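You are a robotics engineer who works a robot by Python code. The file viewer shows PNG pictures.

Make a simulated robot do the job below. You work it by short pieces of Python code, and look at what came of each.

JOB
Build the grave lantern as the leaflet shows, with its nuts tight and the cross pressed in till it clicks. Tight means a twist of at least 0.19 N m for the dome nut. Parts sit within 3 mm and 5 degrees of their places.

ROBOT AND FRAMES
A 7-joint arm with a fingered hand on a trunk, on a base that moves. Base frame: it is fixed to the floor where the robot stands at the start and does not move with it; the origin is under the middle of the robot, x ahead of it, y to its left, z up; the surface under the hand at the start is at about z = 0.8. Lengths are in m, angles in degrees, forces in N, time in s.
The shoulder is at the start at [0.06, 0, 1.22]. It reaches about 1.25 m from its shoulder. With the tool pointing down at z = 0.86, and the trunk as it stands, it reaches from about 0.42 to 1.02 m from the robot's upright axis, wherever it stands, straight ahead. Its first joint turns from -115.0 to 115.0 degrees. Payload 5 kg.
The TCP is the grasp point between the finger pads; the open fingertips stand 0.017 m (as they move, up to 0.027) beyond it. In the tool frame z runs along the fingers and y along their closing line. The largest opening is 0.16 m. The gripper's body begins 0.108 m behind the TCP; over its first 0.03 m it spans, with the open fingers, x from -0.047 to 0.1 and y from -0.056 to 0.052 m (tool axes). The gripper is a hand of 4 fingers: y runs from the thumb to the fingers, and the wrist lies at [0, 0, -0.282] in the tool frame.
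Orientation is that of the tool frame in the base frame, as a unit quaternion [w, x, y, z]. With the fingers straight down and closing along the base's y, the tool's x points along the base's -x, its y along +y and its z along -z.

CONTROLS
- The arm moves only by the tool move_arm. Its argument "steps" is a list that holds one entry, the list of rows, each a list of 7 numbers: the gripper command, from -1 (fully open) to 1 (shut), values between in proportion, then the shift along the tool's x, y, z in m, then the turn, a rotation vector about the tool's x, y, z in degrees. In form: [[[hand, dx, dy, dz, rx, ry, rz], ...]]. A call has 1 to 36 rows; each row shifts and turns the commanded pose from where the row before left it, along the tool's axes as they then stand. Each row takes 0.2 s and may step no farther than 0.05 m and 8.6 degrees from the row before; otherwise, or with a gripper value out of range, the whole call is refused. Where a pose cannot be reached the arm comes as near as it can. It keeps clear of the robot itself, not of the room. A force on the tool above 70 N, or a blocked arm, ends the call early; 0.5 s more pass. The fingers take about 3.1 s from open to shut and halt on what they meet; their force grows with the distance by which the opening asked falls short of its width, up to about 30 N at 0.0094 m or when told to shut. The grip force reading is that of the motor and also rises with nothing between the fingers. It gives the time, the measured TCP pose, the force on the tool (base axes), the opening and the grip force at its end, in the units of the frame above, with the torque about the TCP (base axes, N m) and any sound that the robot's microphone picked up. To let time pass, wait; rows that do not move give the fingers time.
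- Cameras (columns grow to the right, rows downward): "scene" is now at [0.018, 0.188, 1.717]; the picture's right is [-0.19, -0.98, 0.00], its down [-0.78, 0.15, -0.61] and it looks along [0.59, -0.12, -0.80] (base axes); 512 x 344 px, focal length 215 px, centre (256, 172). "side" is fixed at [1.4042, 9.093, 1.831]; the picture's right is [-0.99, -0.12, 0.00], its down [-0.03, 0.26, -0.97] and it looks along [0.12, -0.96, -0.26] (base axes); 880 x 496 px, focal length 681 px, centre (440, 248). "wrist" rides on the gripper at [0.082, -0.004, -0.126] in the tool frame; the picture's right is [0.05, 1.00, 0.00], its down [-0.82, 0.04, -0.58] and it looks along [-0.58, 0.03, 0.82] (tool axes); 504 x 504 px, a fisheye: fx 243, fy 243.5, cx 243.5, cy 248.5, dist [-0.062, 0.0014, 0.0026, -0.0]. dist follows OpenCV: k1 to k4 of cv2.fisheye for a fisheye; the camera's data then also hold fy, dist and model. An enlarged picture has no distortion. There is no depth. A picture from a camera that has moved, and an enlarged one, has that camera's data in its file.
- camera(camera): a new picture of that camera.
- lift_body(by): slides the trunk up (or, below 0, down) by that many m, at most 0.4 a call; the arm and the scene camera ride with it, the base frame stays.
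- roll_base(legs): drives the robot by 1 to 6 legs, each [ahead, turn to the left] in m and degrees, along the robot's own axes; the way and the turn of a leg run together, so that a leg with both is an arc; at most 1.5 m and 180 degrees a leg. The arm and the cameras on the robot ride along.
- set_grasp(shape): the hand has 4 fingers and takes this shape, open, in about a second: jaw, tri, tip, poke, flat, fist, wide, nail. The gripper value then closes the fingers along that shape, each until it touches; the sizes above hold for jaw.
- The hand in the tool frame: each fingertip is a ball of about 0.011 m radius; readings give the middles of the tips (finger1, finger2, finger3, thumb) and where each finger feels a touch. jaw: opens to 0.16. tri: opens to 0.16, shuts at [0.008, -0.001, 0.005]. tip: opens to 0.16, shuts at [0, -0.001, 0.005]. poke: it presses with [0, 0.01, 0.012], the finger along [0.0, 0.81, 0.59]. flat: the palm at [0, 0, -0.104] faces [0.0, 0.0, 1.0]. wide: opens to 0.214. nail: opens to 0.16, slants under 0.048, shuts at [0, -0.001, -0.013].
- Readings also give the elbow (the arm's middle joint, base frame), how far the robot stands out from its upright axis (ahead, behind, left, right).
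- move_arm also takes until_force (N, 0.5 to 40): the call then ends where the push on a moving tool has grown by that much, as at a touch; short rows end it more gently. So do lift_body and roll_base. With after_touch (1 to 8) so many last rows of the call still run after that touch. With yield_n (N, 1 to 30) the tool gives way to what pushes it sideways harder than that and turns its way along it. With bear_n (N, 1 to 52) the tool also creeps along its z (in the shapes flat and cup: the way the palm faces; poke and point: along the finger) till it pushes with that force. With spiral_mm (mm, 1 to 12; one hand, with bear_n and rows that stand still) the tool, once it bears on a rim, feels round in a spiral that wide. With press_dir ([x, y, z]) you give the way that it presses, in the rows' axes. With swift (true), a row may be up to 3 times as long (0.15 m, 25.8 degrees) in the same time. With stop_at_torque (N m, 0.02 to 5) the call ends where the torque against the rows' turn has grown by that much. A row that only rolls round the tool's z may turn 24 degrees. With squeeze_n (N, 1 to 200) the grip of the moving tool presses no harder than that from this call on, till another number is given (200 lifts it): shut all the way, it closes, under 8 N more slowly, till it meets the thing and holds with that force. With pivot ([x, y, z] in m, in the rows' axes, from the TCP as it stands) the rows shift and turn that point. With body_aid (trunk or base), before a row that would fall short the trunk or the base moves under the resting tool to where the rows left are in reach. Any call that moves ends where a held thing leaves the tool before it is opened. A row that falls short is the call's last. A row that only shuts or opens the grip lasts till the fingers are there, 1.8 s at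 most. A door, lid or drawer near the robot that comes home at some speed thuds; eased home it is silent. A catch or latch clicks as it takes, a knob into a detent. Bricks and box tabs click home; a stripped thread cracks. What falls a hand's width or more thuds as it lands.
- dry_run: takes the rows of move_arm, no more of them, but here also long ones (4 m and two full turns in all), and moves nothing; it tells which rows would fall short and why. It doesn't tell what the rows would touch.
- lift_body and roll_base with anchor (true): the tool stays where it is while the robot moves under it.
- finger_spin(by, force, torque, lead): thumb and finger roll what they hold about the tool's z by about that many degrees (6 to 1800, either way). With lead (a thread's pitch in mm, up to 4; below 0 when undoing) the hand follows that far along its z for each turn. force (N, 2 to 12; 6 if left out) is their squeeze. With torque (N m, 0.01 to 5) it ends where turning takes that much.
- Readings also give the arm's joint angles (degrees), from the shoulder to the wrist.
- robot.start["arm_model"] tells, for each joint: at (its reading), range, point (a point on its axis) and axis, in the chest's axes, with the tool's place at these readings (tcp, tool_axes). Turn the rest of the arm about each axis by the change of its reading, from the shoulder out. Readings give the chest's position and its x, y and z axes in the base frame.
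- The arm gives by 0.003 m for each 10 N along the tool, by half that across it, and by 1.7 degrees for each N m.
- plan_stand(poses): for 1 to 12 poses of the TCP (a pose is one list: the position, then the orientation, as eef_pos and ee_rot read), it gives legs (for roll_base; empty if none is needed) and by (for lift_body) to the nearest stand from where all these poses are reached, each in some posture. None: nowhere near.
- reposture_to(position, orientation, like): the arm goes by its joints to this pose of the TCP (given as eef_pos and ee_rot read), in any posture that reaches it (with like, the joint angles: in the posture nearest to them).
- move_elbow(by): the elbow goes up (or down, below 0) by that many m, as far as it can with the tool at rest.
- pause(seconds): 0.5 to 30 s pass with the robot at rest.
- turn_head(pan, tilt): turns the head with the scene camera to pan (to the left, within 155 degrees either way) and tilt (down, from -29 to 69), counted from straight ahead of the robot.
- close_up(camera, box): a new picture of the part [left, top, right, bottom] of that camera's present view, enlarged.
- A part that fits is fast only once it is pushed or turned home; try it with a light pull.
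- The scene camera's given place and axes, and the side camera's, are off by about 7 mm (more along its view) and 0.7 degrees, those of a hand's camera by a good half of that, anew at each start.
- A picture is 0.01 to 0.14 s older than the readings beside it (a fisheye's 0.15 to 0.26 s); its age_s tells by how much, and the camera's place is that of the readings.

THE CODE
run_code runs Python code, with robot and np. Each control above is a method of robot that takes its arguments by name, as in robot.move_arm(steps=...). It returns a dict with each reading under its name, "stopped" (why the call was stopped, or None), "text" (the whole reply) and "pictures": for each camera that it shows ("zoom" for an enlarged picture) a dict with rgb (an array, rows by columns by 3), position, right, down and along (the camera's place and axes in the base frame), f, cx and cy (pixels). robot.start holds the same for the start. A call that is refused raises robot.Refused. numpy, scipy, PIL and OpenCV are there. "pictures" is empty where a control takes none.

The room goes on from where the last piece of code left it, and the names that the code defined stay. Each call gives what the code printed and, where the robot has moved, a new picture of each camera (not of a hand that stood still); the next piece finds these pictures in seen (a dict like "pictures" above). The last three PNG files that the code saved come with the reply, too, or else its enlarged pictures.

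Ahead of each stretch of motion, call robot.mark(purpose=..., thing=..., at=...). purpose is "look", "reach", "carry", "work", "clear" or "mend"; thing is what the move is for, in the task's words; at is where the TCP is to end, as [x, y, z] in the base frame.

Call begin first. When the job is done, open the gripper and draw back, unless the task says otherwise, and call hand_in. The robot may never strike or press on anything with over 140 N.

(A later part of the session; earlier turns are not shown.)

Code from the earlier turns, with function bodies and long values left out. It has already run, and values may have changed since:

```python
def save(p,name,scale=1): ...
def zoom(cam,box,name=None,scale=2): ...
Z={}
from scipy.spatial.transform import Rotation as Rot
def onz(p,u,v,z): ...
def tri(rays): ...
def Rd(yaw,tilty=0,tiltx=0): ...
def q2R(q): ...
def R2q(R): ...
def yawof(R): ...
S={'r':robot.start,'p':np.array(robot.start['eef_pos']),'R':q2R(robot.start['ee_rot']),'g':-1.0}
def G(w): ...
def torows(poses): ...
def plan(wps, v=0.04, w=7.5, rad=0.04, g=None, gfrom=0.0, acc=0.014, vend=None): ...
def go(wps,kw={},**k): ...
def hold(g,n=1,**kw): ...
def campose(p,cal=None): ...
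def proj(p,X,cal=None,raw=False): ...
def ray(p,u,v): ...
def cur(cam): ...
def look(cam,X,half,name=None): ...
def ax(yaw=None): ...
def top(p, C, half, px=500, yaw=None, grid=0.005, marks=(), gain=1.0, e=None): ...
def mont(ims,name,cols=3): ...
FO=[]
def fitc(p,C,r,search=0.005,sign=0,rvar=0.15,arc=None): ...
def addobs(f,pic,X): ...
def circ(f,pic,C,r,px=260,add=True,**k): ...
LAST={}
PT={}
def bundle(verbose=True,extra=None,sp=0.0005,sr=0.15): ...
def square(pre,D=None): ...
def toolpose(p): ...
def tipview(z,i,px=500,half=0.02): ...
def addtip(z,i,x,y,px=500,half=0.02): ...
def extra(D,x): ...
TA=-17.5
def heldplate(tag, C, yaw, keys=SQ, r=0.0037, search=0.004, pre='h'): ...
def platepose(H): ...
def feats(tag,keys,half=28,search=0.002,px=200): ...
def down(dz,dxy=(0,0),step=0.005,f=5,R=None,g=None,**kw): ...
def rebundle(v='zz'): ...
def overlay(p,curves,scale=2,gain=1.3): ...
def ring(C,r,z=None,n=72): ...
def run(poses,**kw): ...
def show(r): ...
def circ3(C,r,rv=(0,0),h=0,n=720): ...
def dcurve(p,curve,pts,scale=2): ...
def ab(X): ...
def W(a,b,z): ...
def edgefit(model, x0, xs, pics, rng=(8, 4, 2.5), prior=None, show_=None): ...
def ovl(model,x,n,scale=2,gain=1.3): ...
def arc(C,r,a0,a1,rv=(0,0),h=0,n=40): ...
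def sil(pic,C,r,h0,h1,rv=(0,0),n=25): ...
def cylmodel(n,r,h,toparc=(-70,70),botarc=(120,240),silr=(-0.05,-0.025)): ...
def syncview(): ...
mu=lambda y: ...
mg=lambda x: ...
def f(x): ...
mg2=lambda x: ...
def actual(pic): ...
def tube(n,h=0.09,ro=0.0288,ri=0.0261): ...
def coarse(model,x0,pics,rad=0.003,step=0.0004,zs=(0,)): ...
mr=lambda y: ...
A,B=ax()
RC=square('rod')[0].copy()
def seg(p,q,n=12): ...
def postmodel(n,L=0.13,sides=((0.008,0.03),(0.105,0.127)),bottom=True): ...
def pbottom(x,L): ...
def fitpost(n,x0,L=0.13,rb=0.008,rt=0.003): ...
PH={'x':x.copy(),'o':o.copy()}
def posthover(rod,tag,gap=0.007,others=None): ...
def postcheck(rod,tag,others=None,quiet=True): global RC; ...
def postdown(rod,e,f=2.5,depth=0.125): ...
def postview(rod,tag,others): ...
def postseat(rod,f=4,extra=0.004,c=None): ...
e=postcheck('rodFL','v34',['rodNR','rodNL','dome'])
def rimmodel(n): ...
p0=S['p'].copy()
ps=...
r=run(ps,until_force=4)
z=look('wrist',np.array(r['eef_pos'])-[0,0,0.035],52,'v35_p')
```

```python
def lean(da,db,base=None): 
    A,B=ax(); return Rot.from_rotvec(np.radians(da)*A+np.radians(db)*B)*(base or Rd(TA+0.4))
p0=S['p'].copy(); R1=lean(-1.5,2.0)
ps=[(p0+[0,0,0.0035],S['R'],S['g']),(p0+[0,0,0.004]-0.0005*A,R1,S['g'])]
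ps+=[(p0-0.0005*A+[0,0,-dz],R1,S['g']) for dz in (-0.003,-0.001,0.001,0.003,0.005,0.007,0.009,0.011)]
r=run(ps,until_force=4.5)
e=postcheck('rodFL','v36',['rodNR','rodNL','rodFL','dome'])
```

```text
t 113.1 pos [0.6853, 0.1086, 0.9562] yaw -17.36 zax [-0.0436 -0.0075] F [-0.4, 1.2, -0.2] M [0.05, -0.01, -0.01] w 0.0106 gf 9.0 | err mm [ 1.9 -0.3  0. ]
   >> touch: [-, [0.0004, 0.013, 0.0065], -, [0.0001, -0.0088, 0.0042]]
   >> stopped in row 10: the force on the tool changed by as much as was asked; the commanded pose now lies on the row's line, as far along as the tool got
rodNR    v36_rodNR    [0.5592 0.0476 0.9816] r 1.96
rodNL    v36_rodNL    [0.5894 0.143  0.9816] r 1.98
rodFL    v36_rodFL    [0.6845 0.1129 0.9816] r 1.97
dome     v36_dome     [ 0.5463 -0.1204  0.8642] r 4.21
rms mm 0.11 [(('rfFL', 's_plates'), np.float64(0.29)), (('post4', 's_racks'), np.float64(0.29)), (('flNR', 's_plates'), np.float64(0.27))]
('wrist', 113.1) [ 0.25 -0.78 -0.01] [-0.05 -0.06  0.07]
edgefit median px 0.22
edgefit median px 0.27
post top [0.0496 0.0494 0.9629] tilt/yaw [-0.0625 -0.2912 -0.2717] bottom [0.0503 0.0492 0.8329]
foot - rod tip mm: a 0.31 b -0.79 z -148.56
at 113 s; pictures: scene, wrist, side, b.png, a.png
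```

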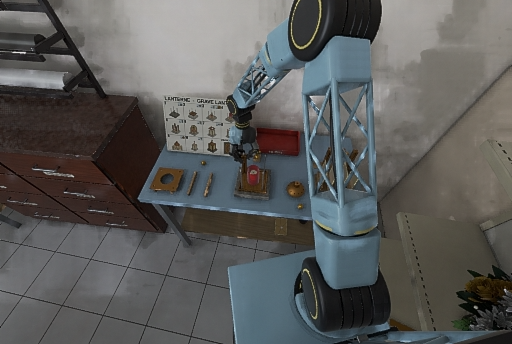

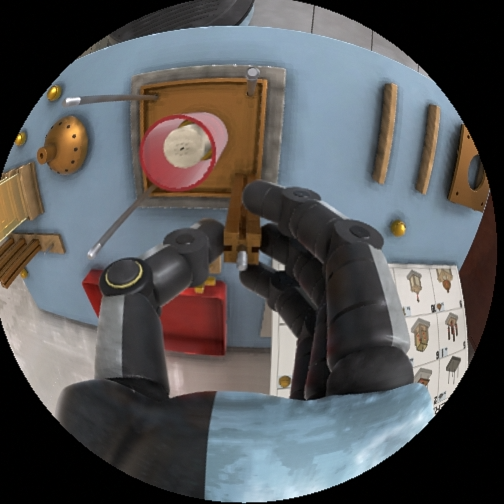

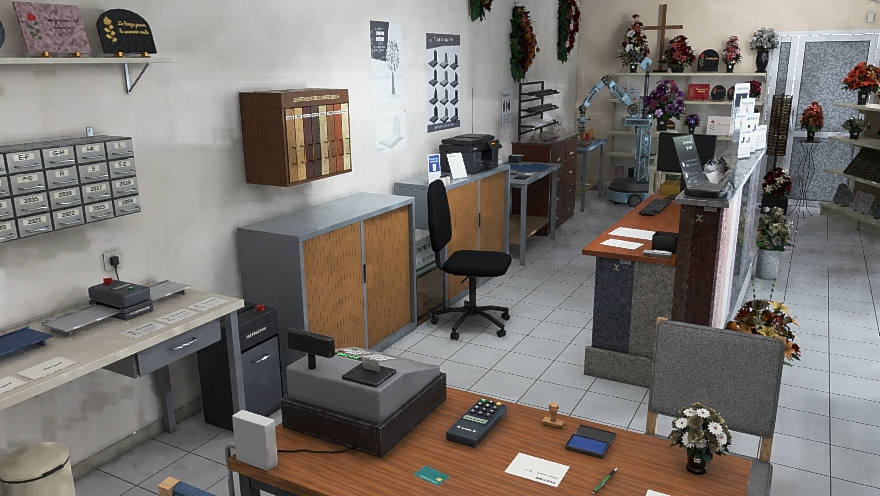

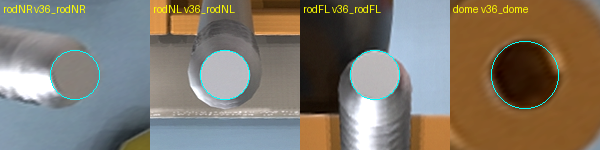

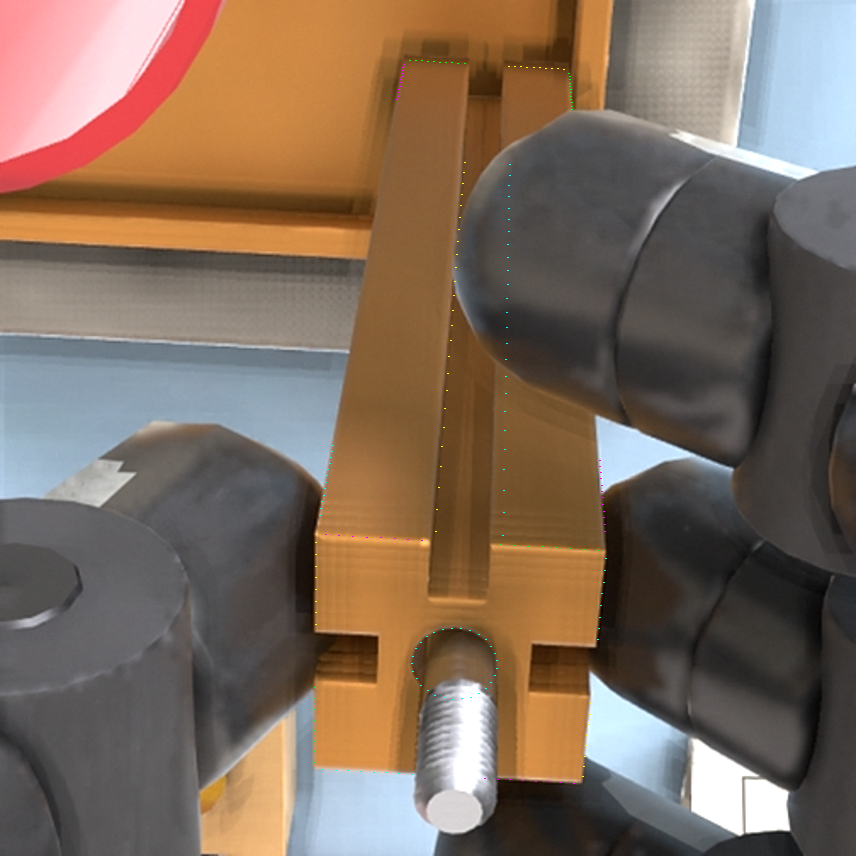

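```python
YB=TA-90+0.3
def topost(k,tag,fe):
    A,B=ax(); p0=S['p'].copy()
    robot.mark(purpose="clear",thing="corner post",at=[float(p0[0]),float(p0[1]),1.02])
    hold(G(0.040),1)
    t=PT[k]-0.0035*A
    robot.mark(purpose="reach",thing="corner post",at=[float(t[0]),float(t[1]),0.927])
    r=go([((p0[0],p0[1],1.045),Rd(yawof(S['R']))),((t[0],t[1],1.04),Rd(YB)),((t[0],t[1],0.965),None)],rad=0.04,g=G(0.044),gfrom=0.3,acc=0.008,w=8.3)
    ims=feats(tag,fe,search=0.004,px=150)
    look('wrist',PT[k],28,tag+'_q'); ims.append(circ('hp',tag+'_q',PT[k],0.00335,search=0.005,sign=1,px=150,add=False)); uv=proj(Z[tag+'_q'],LAST['hp']); mont(ims,'a.png',6)
    quiet_bundle()
    X=onz(Z[tag+'_q'],*uv,PT['post4'][2]); d=X-actual(tag+'_q'); print('post',ab(X),'moved mm',(X-PT[k])*1000,'rel tcp',d@A,d@B,d[2])
    return X,d
def quiet_bundle():
    global RC
    import io,contextlib
    with contextlib.redirect_stdout(io.StringIO()) as f: rebundle()
    L=f.getvalue().split('\n'); print(L[0]); print(L[2]); print(L[-2]); syncview(); RC=square('rod')[0].copy()
X,d=topost('post2','v37',['post3','post4','dome'])
```

```text
t 114.7 pos [0.685, 0.1095, 0.9565] yaw -17.36 zax [-0.0436 -0.0075] F [0.3, -1.0, -0.6] M [0.02, 0.0, 0.01] w 0.0391 gf 0.2 | err mm [1.6 0.6 0.3]
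   >> mean force: [-0.04, 0.53, -0.01]
t 119.2 pos [0.6657, -0.3214, 0.9641] yaw -107.09 zax [-0.002  0.006] F [-0.7, -0.2, 0.2] M [-0.03, 0.02, -0.02] w 0.0425 gf 0.1 | err mm [ 0.2  1.1 -0.9]
post3    v37_post3    [ 0.6512 -0.382   0.937 ] r 3.30
post4    v37_post4    [ 0.6331 -0.4393  0.937 ] r 3.34
dome     v37_dome     [ 0.5483 -0.1228  0.8642] r 4.34
hp       v37_q        [ 0.6699 -0.3241  0.937 ] r 3.30
wrist mm [ 5.0658 -4.1636 -3.4151] deg [-0.1316 -0.5466  0.0752] sd [0.4205 0.4106 0.6347] [0.0908 0.0714 0.0671]
rms mm 0.11 [(('rfFL', 's_plates'), np.float64(0.29)), (('post4', 's_racks'), np.float64(0.29)), (('flNR', 's_plates'), np.float64(0.26))]
('wrist', 119.2) [-0.14  0.16 -0.12] [0.12 0.1  0.03]
post [ 0.1659 -0.3697  0.9372] moved mm [0.4885 0.5279 0.0533] rel tcp 0.004276745769324372 -0.0008431666851122568 -0.026776784473602766
at 119 s; pictures: scene, wrist, side, a.png
```

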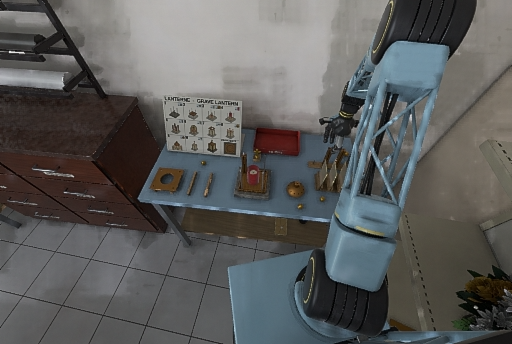

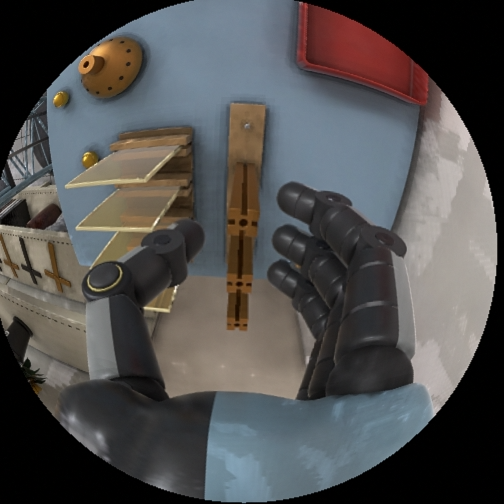

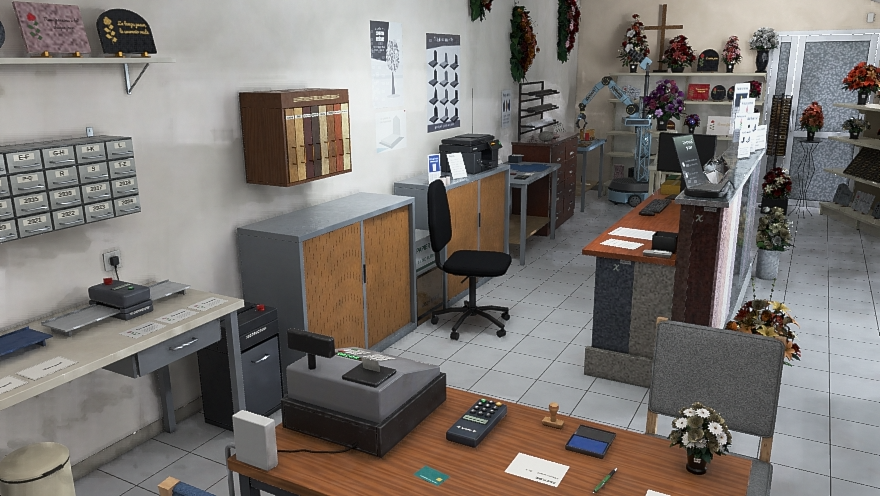

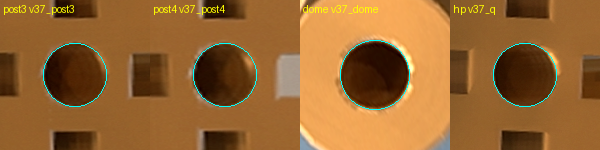

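```python
def grabpost(X,d,tag):
    A,B=ax(); sh=np.r_[(d-0.0035*A)[:2],0]; p0=S['p'].copy(); dz=-d[2]+0.009; n=7
    r=run([(p0+sh*min(1,(i+1)/2)+[0,0,-dz*(i+1)/n],S['R'],S['g']) for i in range(n)],until_force=3)
    if r['stopped']: return False
    look('wrist',X,30,tag+'_q'); circ('hp',tag+'_q',X,0.00335,search=0.003,sign=1,add=False); e=LAST['hp']-np.array(r['eef_pos']); print('rel',e@A,e@B,e[2])
    if abs(e@B)>0.0025 or abs(e@A-0.0035)>0.003: return False
    r=hold(G(0.005),1,squeeze_n=14)
    look('wrist',X-[0,0,0.04],52,tag+'_p'); x,m=fitpost(tag+'_p',np.r_[LAST['hp'],0,0,np.radians(-90)]); o=np.array(r['eef_pos'])
    mont([ovl(m,x,tag+'_p',1.2)],'c.png')
    x[3:5]=0; PH['x']=x; PH['o']=o
    return r['gripper_force']>6
def posthover(rod,tag,gap=0.007,others=None):
    boff=pbottom(PH['x'],0.13)-PH['o']; t=PT[rod]+[0,0,gap]-boff
    robot.mark(purpose="carry",thing="corner post",at=[float(t[0]),float(t[1]),0.955])
    p0=S['p'].copy()
    ps=[(p0+[0,0,dz],S['R'],S['g']) for dz in (0.003,0.009,0.018,0.030,0.045)]
    S['p']=ps[-1][0]; ps+=plan([((p0[0],p0[1],1.15),None),((t[0],t[1],1.15),None),(t,None)],rad=0.06,v=0.04,acc=0.010); S['p']=p0
    r=run(ps)
    return postcheck(rod,tag,others)
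if grabpost(X,d,'v38'):
    e=posthover('rodFR','v39',others=['rodNR','rodNL','rodFL','dome'])
```

```text
t 121.1 pos [0.6663, -0.3248, 0.9286] yaw -107.09 zax [-0.002  0.006] F [-0.4, -0.3, 0.6] M [-0.01, 0.01, 0.02] w 0.0425 gf 0.0 | err mm [ 0.3 -1.2 -0.6]
hp       v38_q        [ 0.6706 -0.322   0.9372] r 3.26
rel 0.0032201814198751406 0.0040025569127139365 0.008604855469701245
at 121 s; pictures: scene, wrist, side, 282_zoom.png
```

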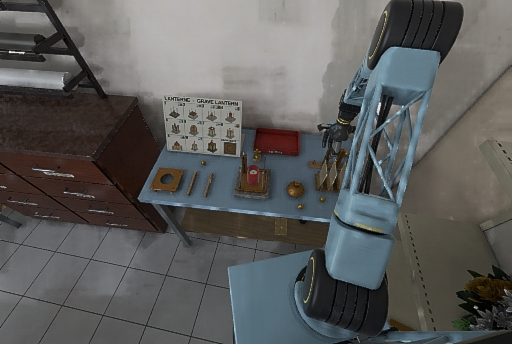

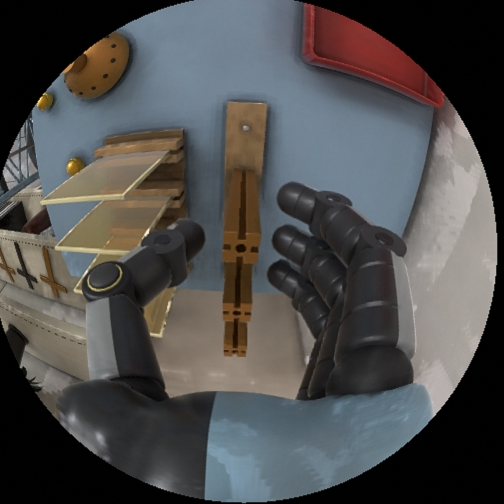

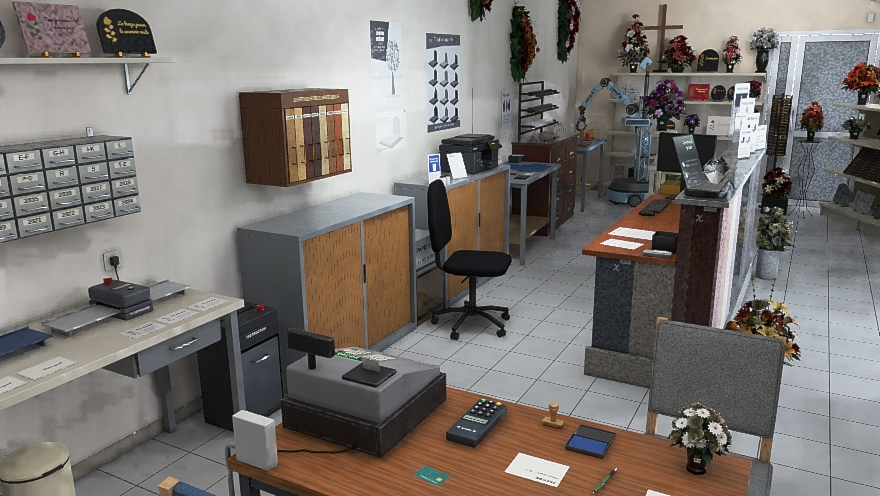

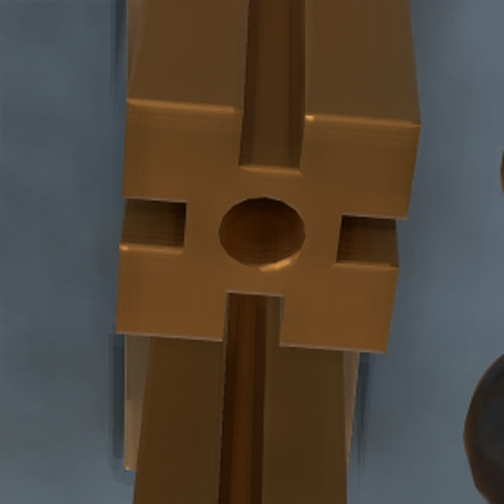

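```python
look('wrist',X-[0,0,0.04],52,'v38_p'); x,m=fitpost('v38_p',np.r_[X,0,0,np.radians(-90)]); e=x[:3]-np.array(S['r']['eef_pos']); print(e@A,e@B,e[2])
mont([ovl(m,x,'v38_p',1.5)],'a.png')
```

```text
edgefit median px 0.39
edgefit median px 0.31
post top [ 0.1667 -0.3685  0.9365] tilt/yaw [  0.0368  -0.0472 -91.8681] bottom [ 0.1668 -0.3684  0.8065]
0.00326211114389767 0.0034772964813807117 0.007875177166096758
at 121 s; pictures: a.png
```

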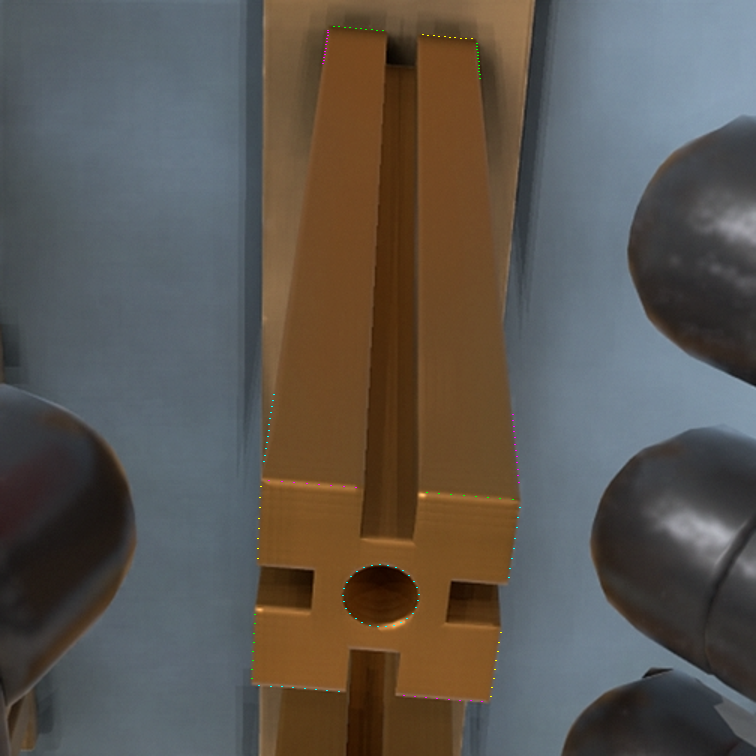

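```python
def closepost(X,tag,sh=None):
    if sh is not None: run([(S['p']+sh,S['R'],S['g']),(S['p']+sh,S['R'],G(0.005))],squeeze_n=14)
    else: hold(G(0.005),1,squeeze_n=14)
    if S['r']['gripper_force']<6: hold(G(0.005),1)
    r=S['r']
    look('wrist',X-[0,0,0.04],52,tag+'_p'); x,m=fitpost(tag+'_p',np.r_[X,0,0,np.radians(-90)],rt=0.004); o=np.array(r['eef_pos'])
    e=x[:3]-o; print('in hand',e@A,e@B,e[2])
    mont([ovl(m,x,tag+'_p',1.2)],'c.png')
    x[3:5]=0; PH['x']=x; PH['o']=o
    return r['gripper_force']>6
if closepost(X,'v38b',0.003*B):
    e=posthover('rodFR','v39',others=['rodNR','rodNL','rodFL','dome'])
```

```text
t 122.8 pos [0.6679, -0.3205, 0.9291] yaw -107.09 zax [-0.0008  0.0044] F [0.6, 0.0, 0.1] M [-0.04, -0.09, -0.01] w 0.0162 gf 13.6 | err mm [ 1.   0.2 -0.1]
   >> touch: [-, [0.0009, 0.014, 0.008], -, [-0.0006, -0.0077, 0.0028]]
edgefit median px 0.39
edgefit median px 0.64
post top [ 0.1679 -0.3703  0.9392] tilt/yaw [ -0.4981  -2.7989 -88.7793] bottom [ 0.1743 -0.3715  0.8094]
in hand 0.004320755372086893 -0.0029442862476190164 0.01014636539080016
t 127.8 pos [0.6533, 0.0198, 1.1091] yaw -107.09 zax [-0.0036  0.0048] F [-0.1, 0.0, -0.9] M [0.03, -0.03, -0.04] w 0.0124 gf 14.3 | err mm [ 1.5 -0.7  0.7]
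   >> touch: [-, [0.0, 0.0143, 0.0063], -, [-0.0001, -0.008, 0.0044]]
rodNR    v39_rodNR    [0.5603 0.0456 0.9816] r 2.14
rodNL    v39_rodNL    [0.5904 0.141  0.9816] r 1.98
rodFL    v39_rodFL    [0.6861 0.111  0.9816] r 1.98
dome     v39_dome     [ 0.5495 -0.125   0.8643] r 3.83
rms mm 0.12 [(('dome', 'v39_dome'), np.float64(0.43)), (('rodNR', 'v39_rodNR'), np.float64(0.41)), (('rfFL', 's_plates'), np.float64(0.27))]
('wrist', 127.8) [ 0.14 -0.3  -0.8 ] [ 0.35  0.25 -0.18]
edgefit median px 0.31
edgefit median px 0.28
post top [ 0.0516 -0.048   1.1163] tilt/yaw [ -0.1461   2.7436 -90.4465] bottom [ 0.0454 -0.0483  0.9864]
foot - rod tip mm: a -4.59 b 1.68 z 4.91
at 128 s; pictures: scene, wrist, side, c.png, b.png, a.png
```

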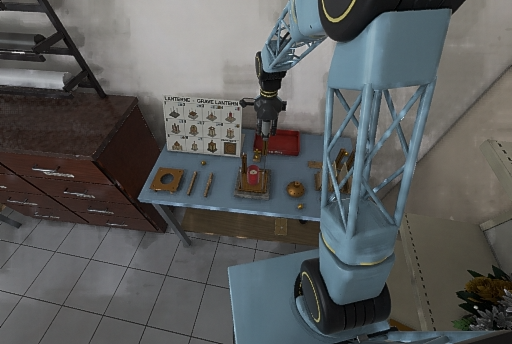

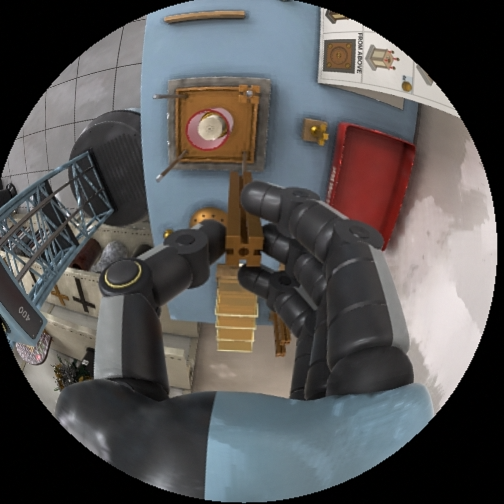

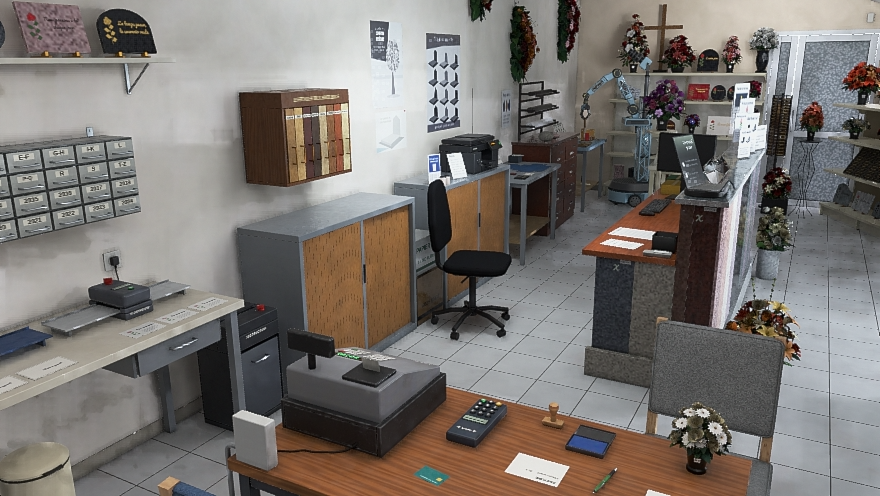

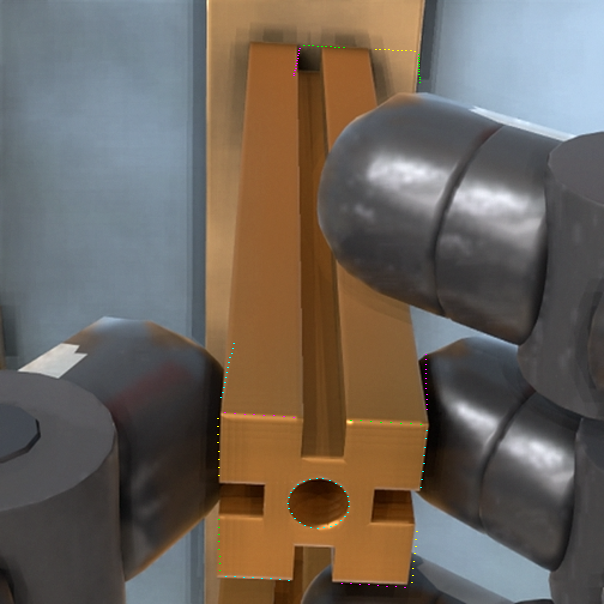

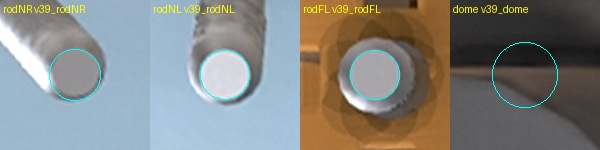

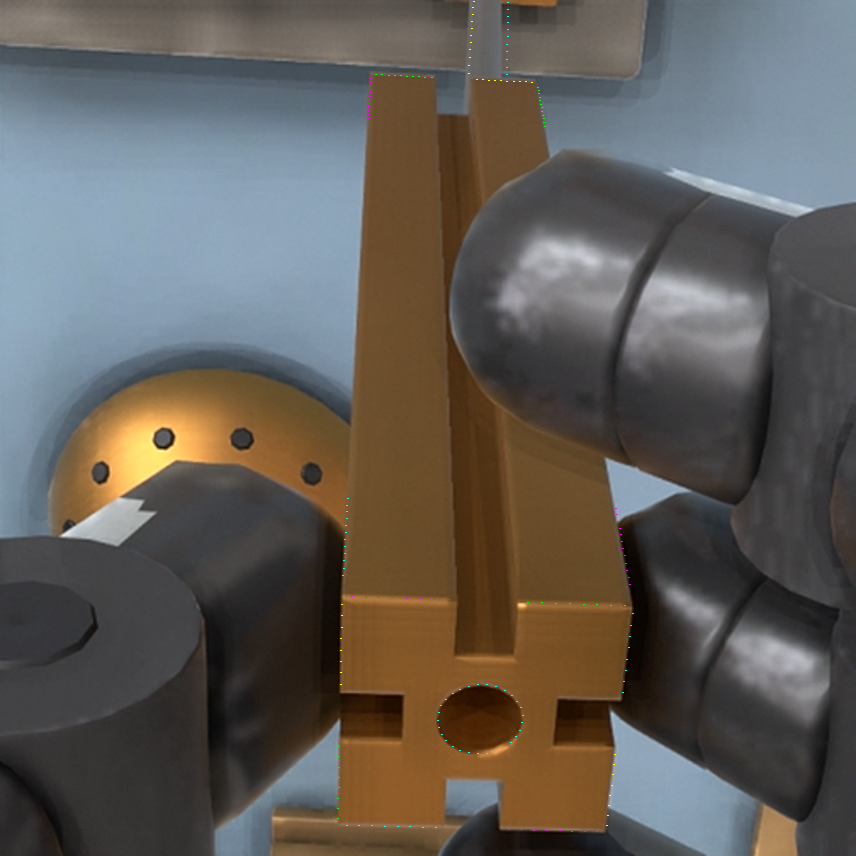

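```python
FO[:]=[o for o in FO if o[:2]!=('dome','v39_dome')]
e=postcheck('rodFR','v39',['rodNR','rodNL','rodFL'])
```

```text
rodNR    v39_rodNR    [0.5604 0.0452 0.9816] r 2.10
rodNL    v39_rodNL    [0.5906 0.1408 0.9815] r 1.98
rodFL    v39_rodFL    [0.6863 0.1107 0.9815] r 1.97
rms mm 0.11 [(('post4', 's_racks'), np.float64(0.29)), (('rfFL', 's_plates'), np.float64(0.29)), (('flNR', 's_plates'), np.float64(0.27))]
('wrist', 127.8) [-0.29  0.14 -0.42] [ 0.11  0.09 -0.02]
edgefit median px 0.41
edgefit median px 0.29
post top [ 0.0513 -0.0474  1.1171] tilt/yaw [ -0.2734   2.4639 -90.2669] bottom [ 0.0457 -0.048   0.9872]
foot - rod tip mm: a -4.32 b 1.94 z 5.63
at 128 s; pictures: b.png, a.png
```

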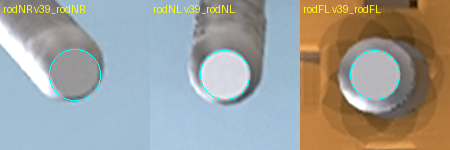

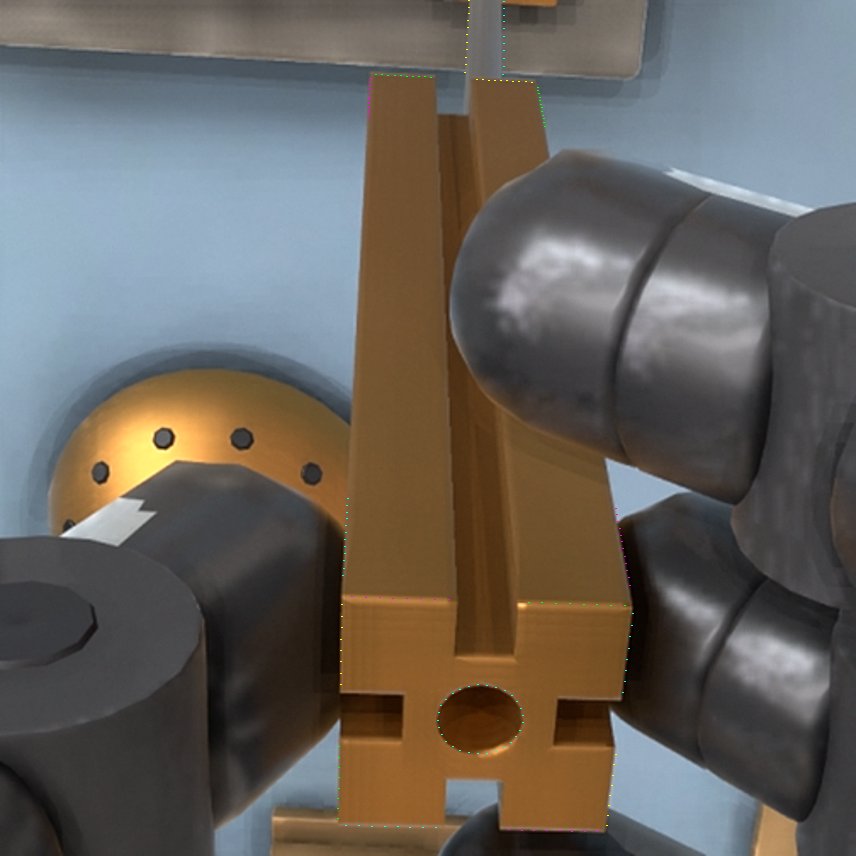

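```python
def postcorrect(e,da=0,db=0,dz=0.0025):
    A,B=ax(); Rn=lean(da,db,S['R']); o=PH['o']; foot=pbottom(PH['x'],0.13)
    mv=(Rn*S['R'].inv()).apply(foot-o)-(foot-o); sh=-np.r_[(e+mv)[:2],0]
    p0=S['p'].copy(); r=run([(p0+sh+[0,0,-dz*0.3],Rn,S['g']),(p0+sh+[0,0,-dz],Rn,S['g'])],until_force=3)
    PH['x'][3]+=np.radians(da); PH['x'][4]+=np.radians(db); return r
postcorrect(e,0,-1.5)
e=postcheck('rodFR','v40',['rodNR','rodNL','rodFL'])
```

```text
t 128.5 pos [0.6543, 0.019, 1.1081] yaw -107.00 zax [0.0244 0.0006] F [0.0, 0.0, -1.0] M [-0.01, 0.02, 0.0] w 0.0116 gf 14.1 | err mm [2.  0.7 2.2]
   >> touch: [-, [-0.0006, 0.0141, 0.0074], -, [0.0008, -0.0079, 0.004]]
rodNR    v40_rodNR    [0.5597 0.0465 0.9817] r 2.17
rodNL    v40_rodNL    [0.5897 0.1416 0.9817] r 1.98
rodFL    v40_rodFL    [0.6852 0.1116 0.9816] r 1.97
rms mm 0.11 [(('post4', 's_racks'), np.float64(0.29)), (('rfFL', 's_plates'), np.float64(0.29)), (('flNR', 's_plates'), np.float64(0.26))]
('wrist', 128.5) [0.07 0.03 0.18] [-0.01  0.01  0.06]
edgefit median px 0.40
edgefit median px 0.29
post top [ 0.0523 -0.0492  1.1166] tilt/yaw [ -0.055    0.8304 -90.0918] bottom [ 0.0504 -0.0493  0.9866]
foot - rod tip mm: a 0.40 b 0.66 z 4.96
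at 129 s; pictures: scene, wrist, side, b.png, a.png
```

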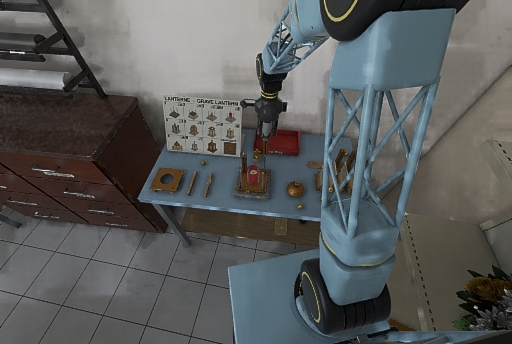

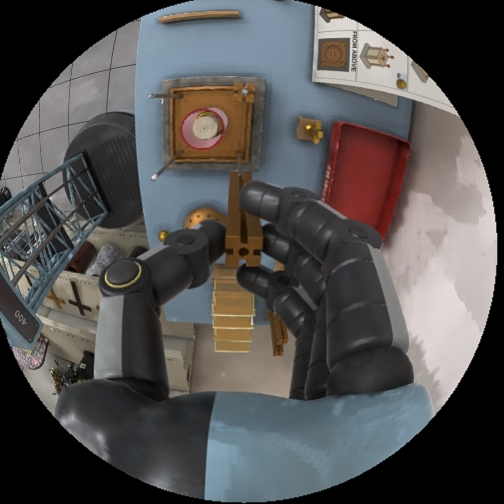

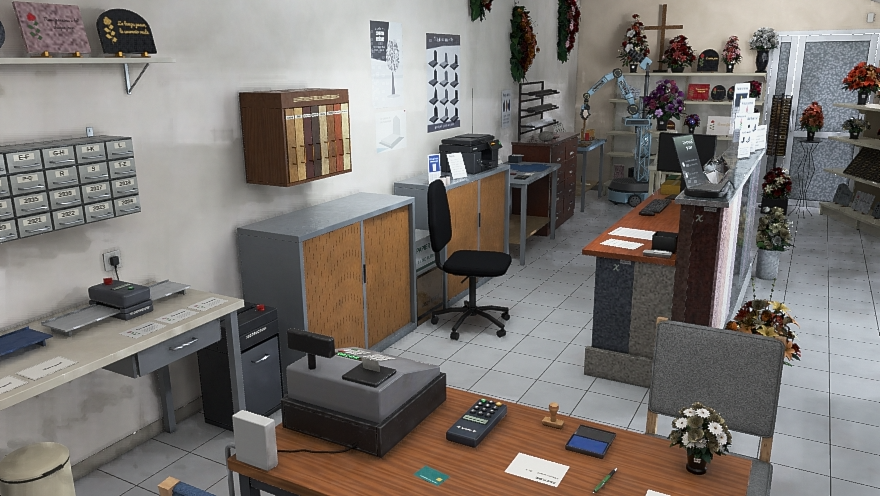

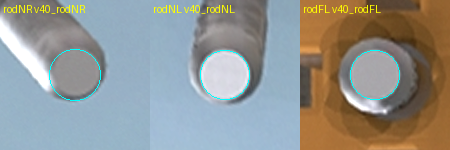

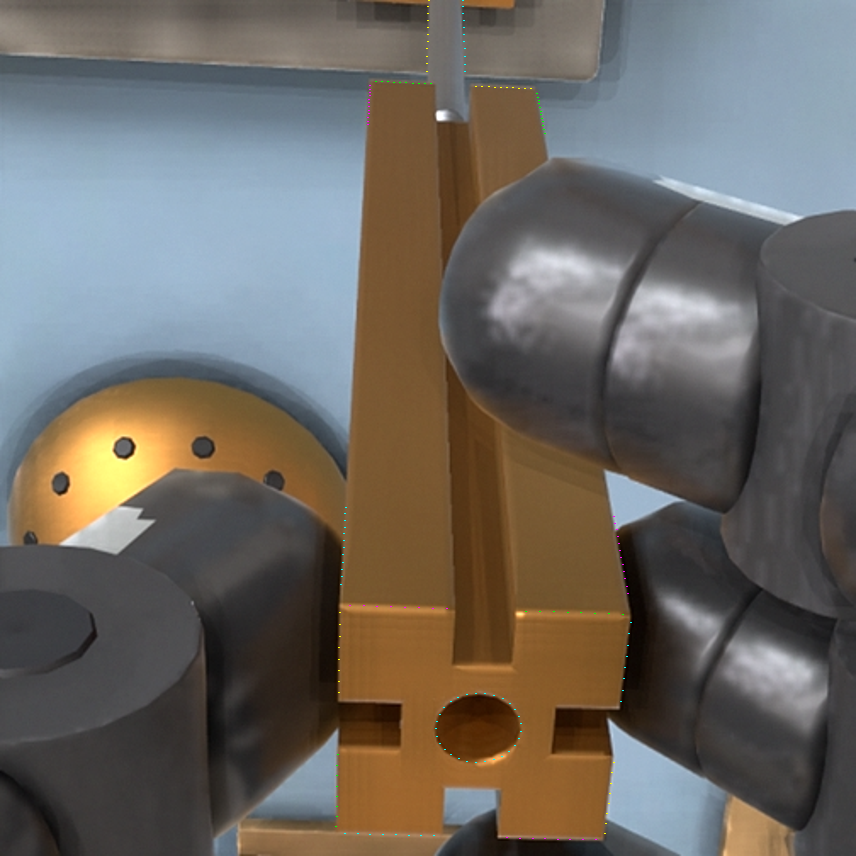

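```python
def postdown(rod,e,lean_ab=(0,0),bias=(0,0),f=4,k0=0.7):
    A,B=ax(); p0=S['p'].copy(); R0_=S['R']; c0=-np.r_[e[:2],0]*k0; c1=np.r_[(PT[rod]-PH['x'][:3])[:2],0]+bias[0]*A+bias[1]*B; gap=e[2]
    tot=gap+PT[rod][2]-0.833
    ds=[gap*0.5,gap,gap+0.002,gap+0.005,gap+0.009]+list(np.linspace(gap+0.015,tot-0.012,23))+[tot-0.009,tot-0.006,tot-0.003,tot,tot+0.002,tot+0.004]
    ps=[]
    for d in ds:
        s=np.clip((d-gap-0.006)/0.04,0,1); u=np.clip((d-gap-0.06)/0.05,0,1)
        ps.append((p0+c0+(c1-c0)*s+[0,0,-d],lean(lean_ab[0]*u,lean_ab[1]*u,R0_),S['g']))
    return run(ps,until_force=f)
r=postdown('rodFR',e,lean_ab=(0,1.2),bias=(-0.0003,0.0005))
PH['x'][3:5]=0
e=postcheck('rodFR','v41',['rodNR','rodNL','rodFL'])
```

```text
t 133.3 pos [0.6502, 0.0178, 1.0208] yaw -107.09 zax [0.0216 0.001 ] F [2.2, -0.5, -1.6] M [-0.02, -0.08, -0.01] w 0.0111 gf 13.4 | err mm [ 0.5 -1.   0. ]
   >> touch: [-, [0.0004, 0.0143, 0.0072], -, [-0.0003, -0.0084, 0.0041]]
   >> stopped in row 20: the force on the tool changed by as much as was asked; the commanded pose now lies on the row's line, as far along as the tool got
rodNR    v41_rodNR    [0.5611 0.0464 0.9817] r 1.97
rodNL    v41_rodNL    [0.5907 0.1408 0.9817] r 1.96
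rodFL    v41_rodFL    [0.6853 0.111  0.9816] r 1.96
rms mm 0.11 [(('rfFL', 's_plates'), np.float64(0.28)), (('post4', 's_racks'), np.float64(0.27)), (('flNR', 's_plates'), np.float64(0.26))]
('wrist', 133.3) [0.12 0.26 1.04] [0.01 0.18 0.04]
edgefit median px 0.40
edgefit median px 0.31
post top [ 0.0487 -0.0497  1.0292] tilt/yaw [  0.1408  -0.5929 -90.1028] bottom [ 0.0501 -0.0493  0.8992]
foot - rod tip mm: a 0.07 b 0.60 z -82.48
at 133 s; pictures: scene, wrist, side, b.png, a.png
```

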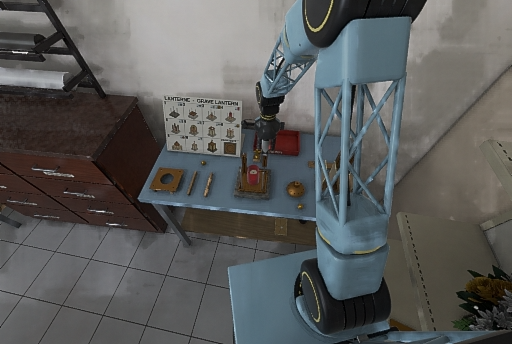

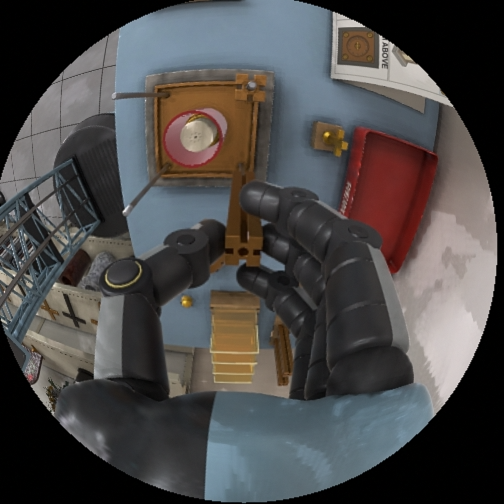

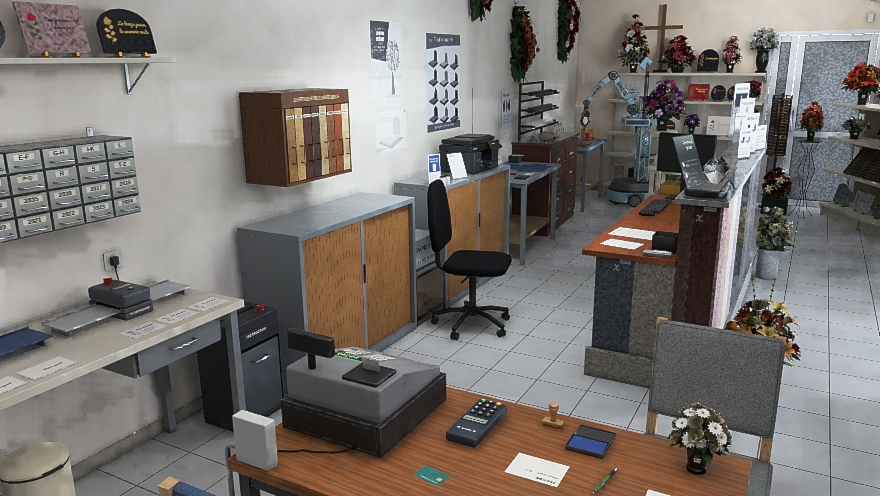

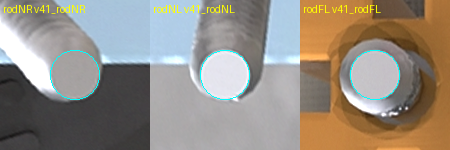

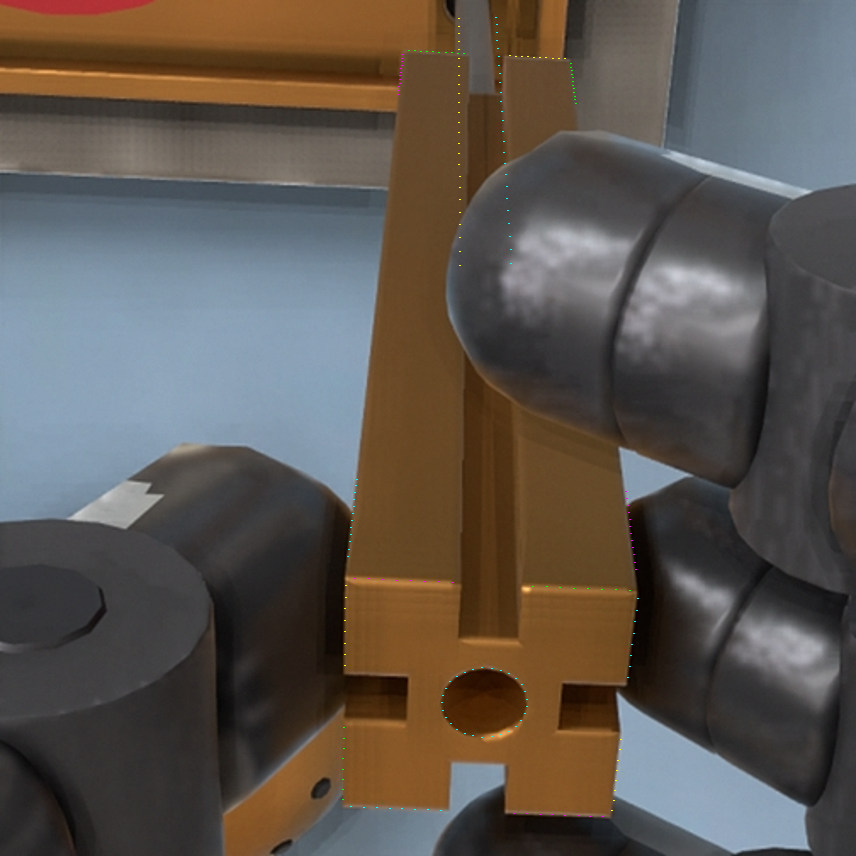

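```python
def postslide(rod,c,lean_ab=(0,0),rem=None,frac=0.4):
    p0=S['p'].copy(); R0_=S['R']; rem=pbottom(PH['x'],0.13)[2]-0.833 if rem is None else rem
    n=max(3,int((rem-0.013)/0.011)); ps=[]
    for i in range(n):
        s=(i+1)/n; ps.append((p0+c*min(1,s/frac)+[0,0,-(rem-0.013)*s],lean(lean_ab[0]*s,lean_ab[1]*s,R0_),S['g']))
    r=run(ps)
    if r['stopped'] or np.linalg.norm(r['contact_force'])>8: return r
    p1=S['p'].copy()
    return run([(p1+[0,0,-d],S['R'],S['g']) for d in (0.003,0.006,0.009,0.012,0.014,0.016,0.018)],until_force=4)
r=postslide('rodFR',0.0010*A+0.0*B,(0,1.2))
PH['x'][3:5]=0
e=postcheck('rodFR','v42',['rodNR','rodNL','rodFL'])
```

```text
t 134.5 pos [0.6526, 0.0171, 0.967] yaw -107.15 zax [-0.0064  0.0052] F [1.5, 0.4, -1.5] M [-0.02, -0.05, -0.01] w 0.011 gf 14.4 | err mm [ 1.9 -1.4 -0.6]
   >> touch: [-, [-0.0003, 0.0143, 0.0075], -, [0.0003, -0.0083, 0.0042]]
t 136.4 pos [0.6515, 0.0181, 0.9551] yaw -107.09 zax [-0.0052  0.0036] F [1.3, -0.6, -0.2] M [0.02, -0.05, 0.02] w 0.011 gf 14.2 | err mm [ 0.8 -0.4  0. ]
   >> touch: [-, [0.0001, 0.0137, 0.0069], -, [0.0, -0.0078, 0.0034]]
   >> stopped in row 7: the force on the tool changed by as much as was asked; the commanded pose now lies on the row's line, as far along as the tool got
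rodNR    v42_rodNR    [0.5607 0.0462 0.9817] r 1.98
rodNL    v42_rodNL    [0.5906 0.1414 0.9817] r 1.98
rodFL    v42_rodFL    [0.6858 0.1114 0.9816] r 1.97
rms mm 0.11 [(('post4', 's_racks'), np.float64(0.28)), (('rfFL', 's_plates'), np.float64(0.28)), (('flNR', 's_plates'), np.float64(0.26))]
('wrist', 136.4) [-0.41  0.1   0.01] [-0.01  0.13  0.03]
edgefit median px 0.39
edgefit median px 0.27
post top [ 0.0494 -0.0499  0.9635] tilt/yaw [ -0.4746   0.1648 -89.8207] bottom [ 0.049  -0.051   0.8335]
foot - rod tip mm: a -1.00 b -1.04 z -148.05
at 136 s; pictures: scene, wrist, side, b.png, a.png
```

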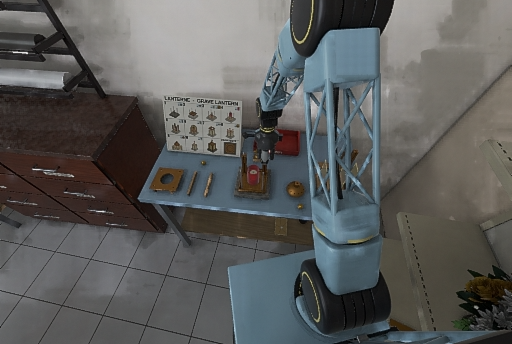

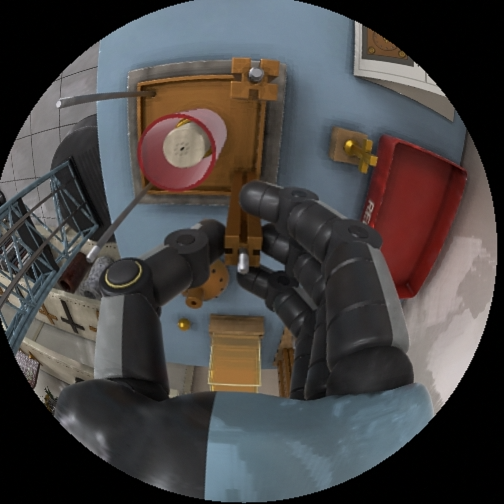

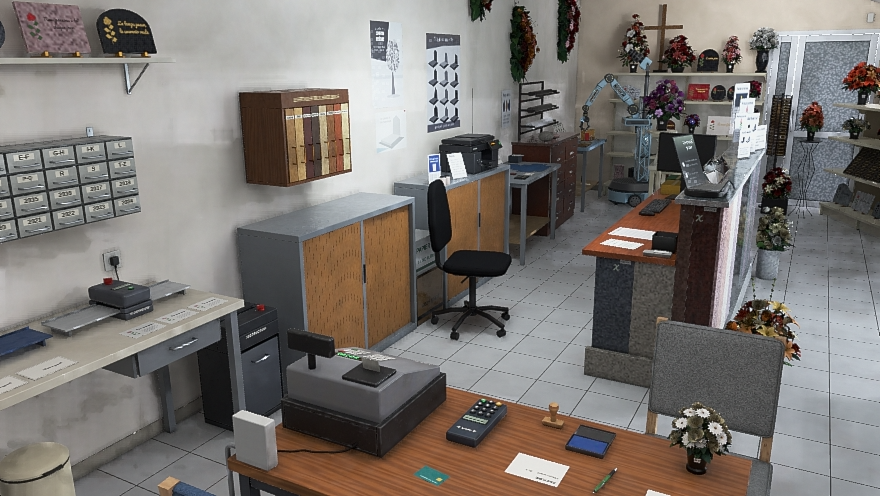

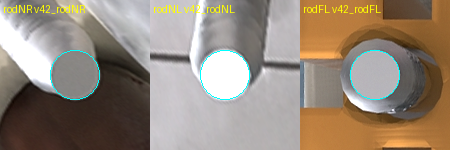

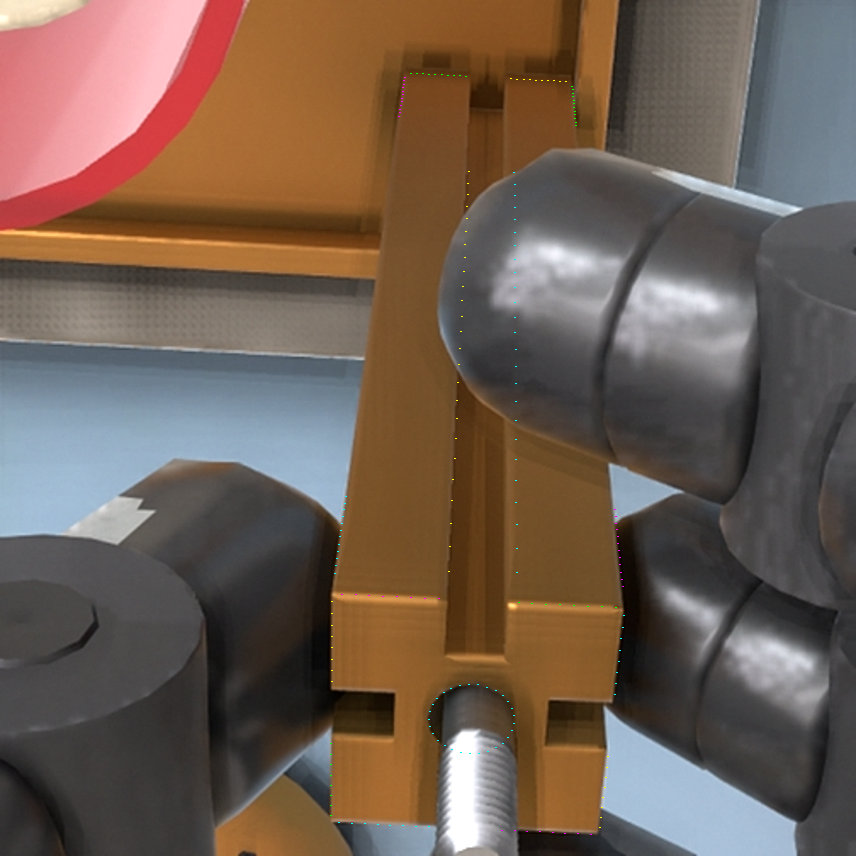

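```python
def topost(k,tag):
    A,B=ax(); p0=S['p'].copy()
    robot.mark(purpose="clear",thing="corner post",at=[float(p0[0]),float(p0[1]),1.02])
    hold(G(0.040),1)
    t=PT[k]-0.0035*A
    robot.mark(purpose="reach",thing="corner post",at=[float(t[0]),float(t[1]),0.927])
    r=go([((p0[0],p0[1],1.045),Rd(YB)),((t[0],t[1],1.04),Rd(YB)),((t[0],t[1],0.956),None)],rad=0.04,g=G(0.044),gfrom=0.3,acc=0.008,w=8.3)
    return relpost(k,tag)
def relpost(k,tag):
    A,B=ax(); look('wrist',PT[k]-[0,0,0.04],52,tag+'_p'); x,m=fitpost(tag+'_p',np.r_[PT[k],0,0,np.radians(-90)],rb=0.004); d=x[:3]-np.array(S['r']['eef_pos']); print('rel',d@A,d@B,d[2])
    mont([ovl(m,x,tag+'_p',1.2)],'a.png'); return x[:3],d
def lowerpost(k,d,tag):
    A,B=ax(); sh=np.r_[(d-0.0035*A)[:2],0]; p0=S['p'].copy(); dz=-d[2]+0.009; n=6
    r=run([(p0+sh*min(1,(i+1)/2)+[0,0,-dz*(i+1)/n],S['R'],S['g']) for i in range(n)],until_force=3)
    return relpost(k,tag)
X,d=topost('post3','v43')
if abs(d@A-0.0035)<0.004 and abs(d@B)<0.004: X,d=lowerpost('post3',d,'v44')
```

```text
t 138.0 pos [0.6504, 0.0177, 0.9551] yaw -107.09 zax [-0.0052  0.0036] F [0.1, 0.3, -0.1] M [-0.02, 0.01, -0.05] w 0.0389 gf 0.1 | err mm [-0.3 -0.8  0. ]
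   >> mean force: [0.53, -0.07, 0.0]
t 142.0 pos [0.6477, -0.3808, 0.9551] yaw -107.09 zax [-0.0052  0.0036] F [-0.8, 0.4, 0.4] M [-0.02, 0.0, 0.01] w 0.0433 gf 0.2 | err mm [ 0.2 -0.5 -0.9]
edgefit median px 0.40
edgefit median px 0.27
post top [ 0.1663 -0.4291  0.9354] tilt/yaw [  0.0328  -0.0013 -89.9945] bottom [ 0.1663 -0.429   0.8054]
rel 0.003935846876676205 0.0015472485446207107 -0.019737443028658208
t 143.7 pos [0.649, -0.3787, 0.9268] yaw -107.09 zax [-0.0052  0.0036] F [-0.8, 0.8, 0.1] M [-0.04, -0.01, -0.02] w 0.0433 gf 0.0 | err mm [ 0.6  0.2 -0.5]
edgefit median px 0.45
edgefit median px 0.27
post top [ 0.1655 -0.4285  0.9368] tilt/yaw [  0.0433   0.0781 -89.9262] bottom [ 0.1653 -0.4284  0.8068]
rel 0.002542456278820898 -0.000269977849228164 0.009952260469740182
at 144 s; pictures: scene, wrist, side, a.png
```

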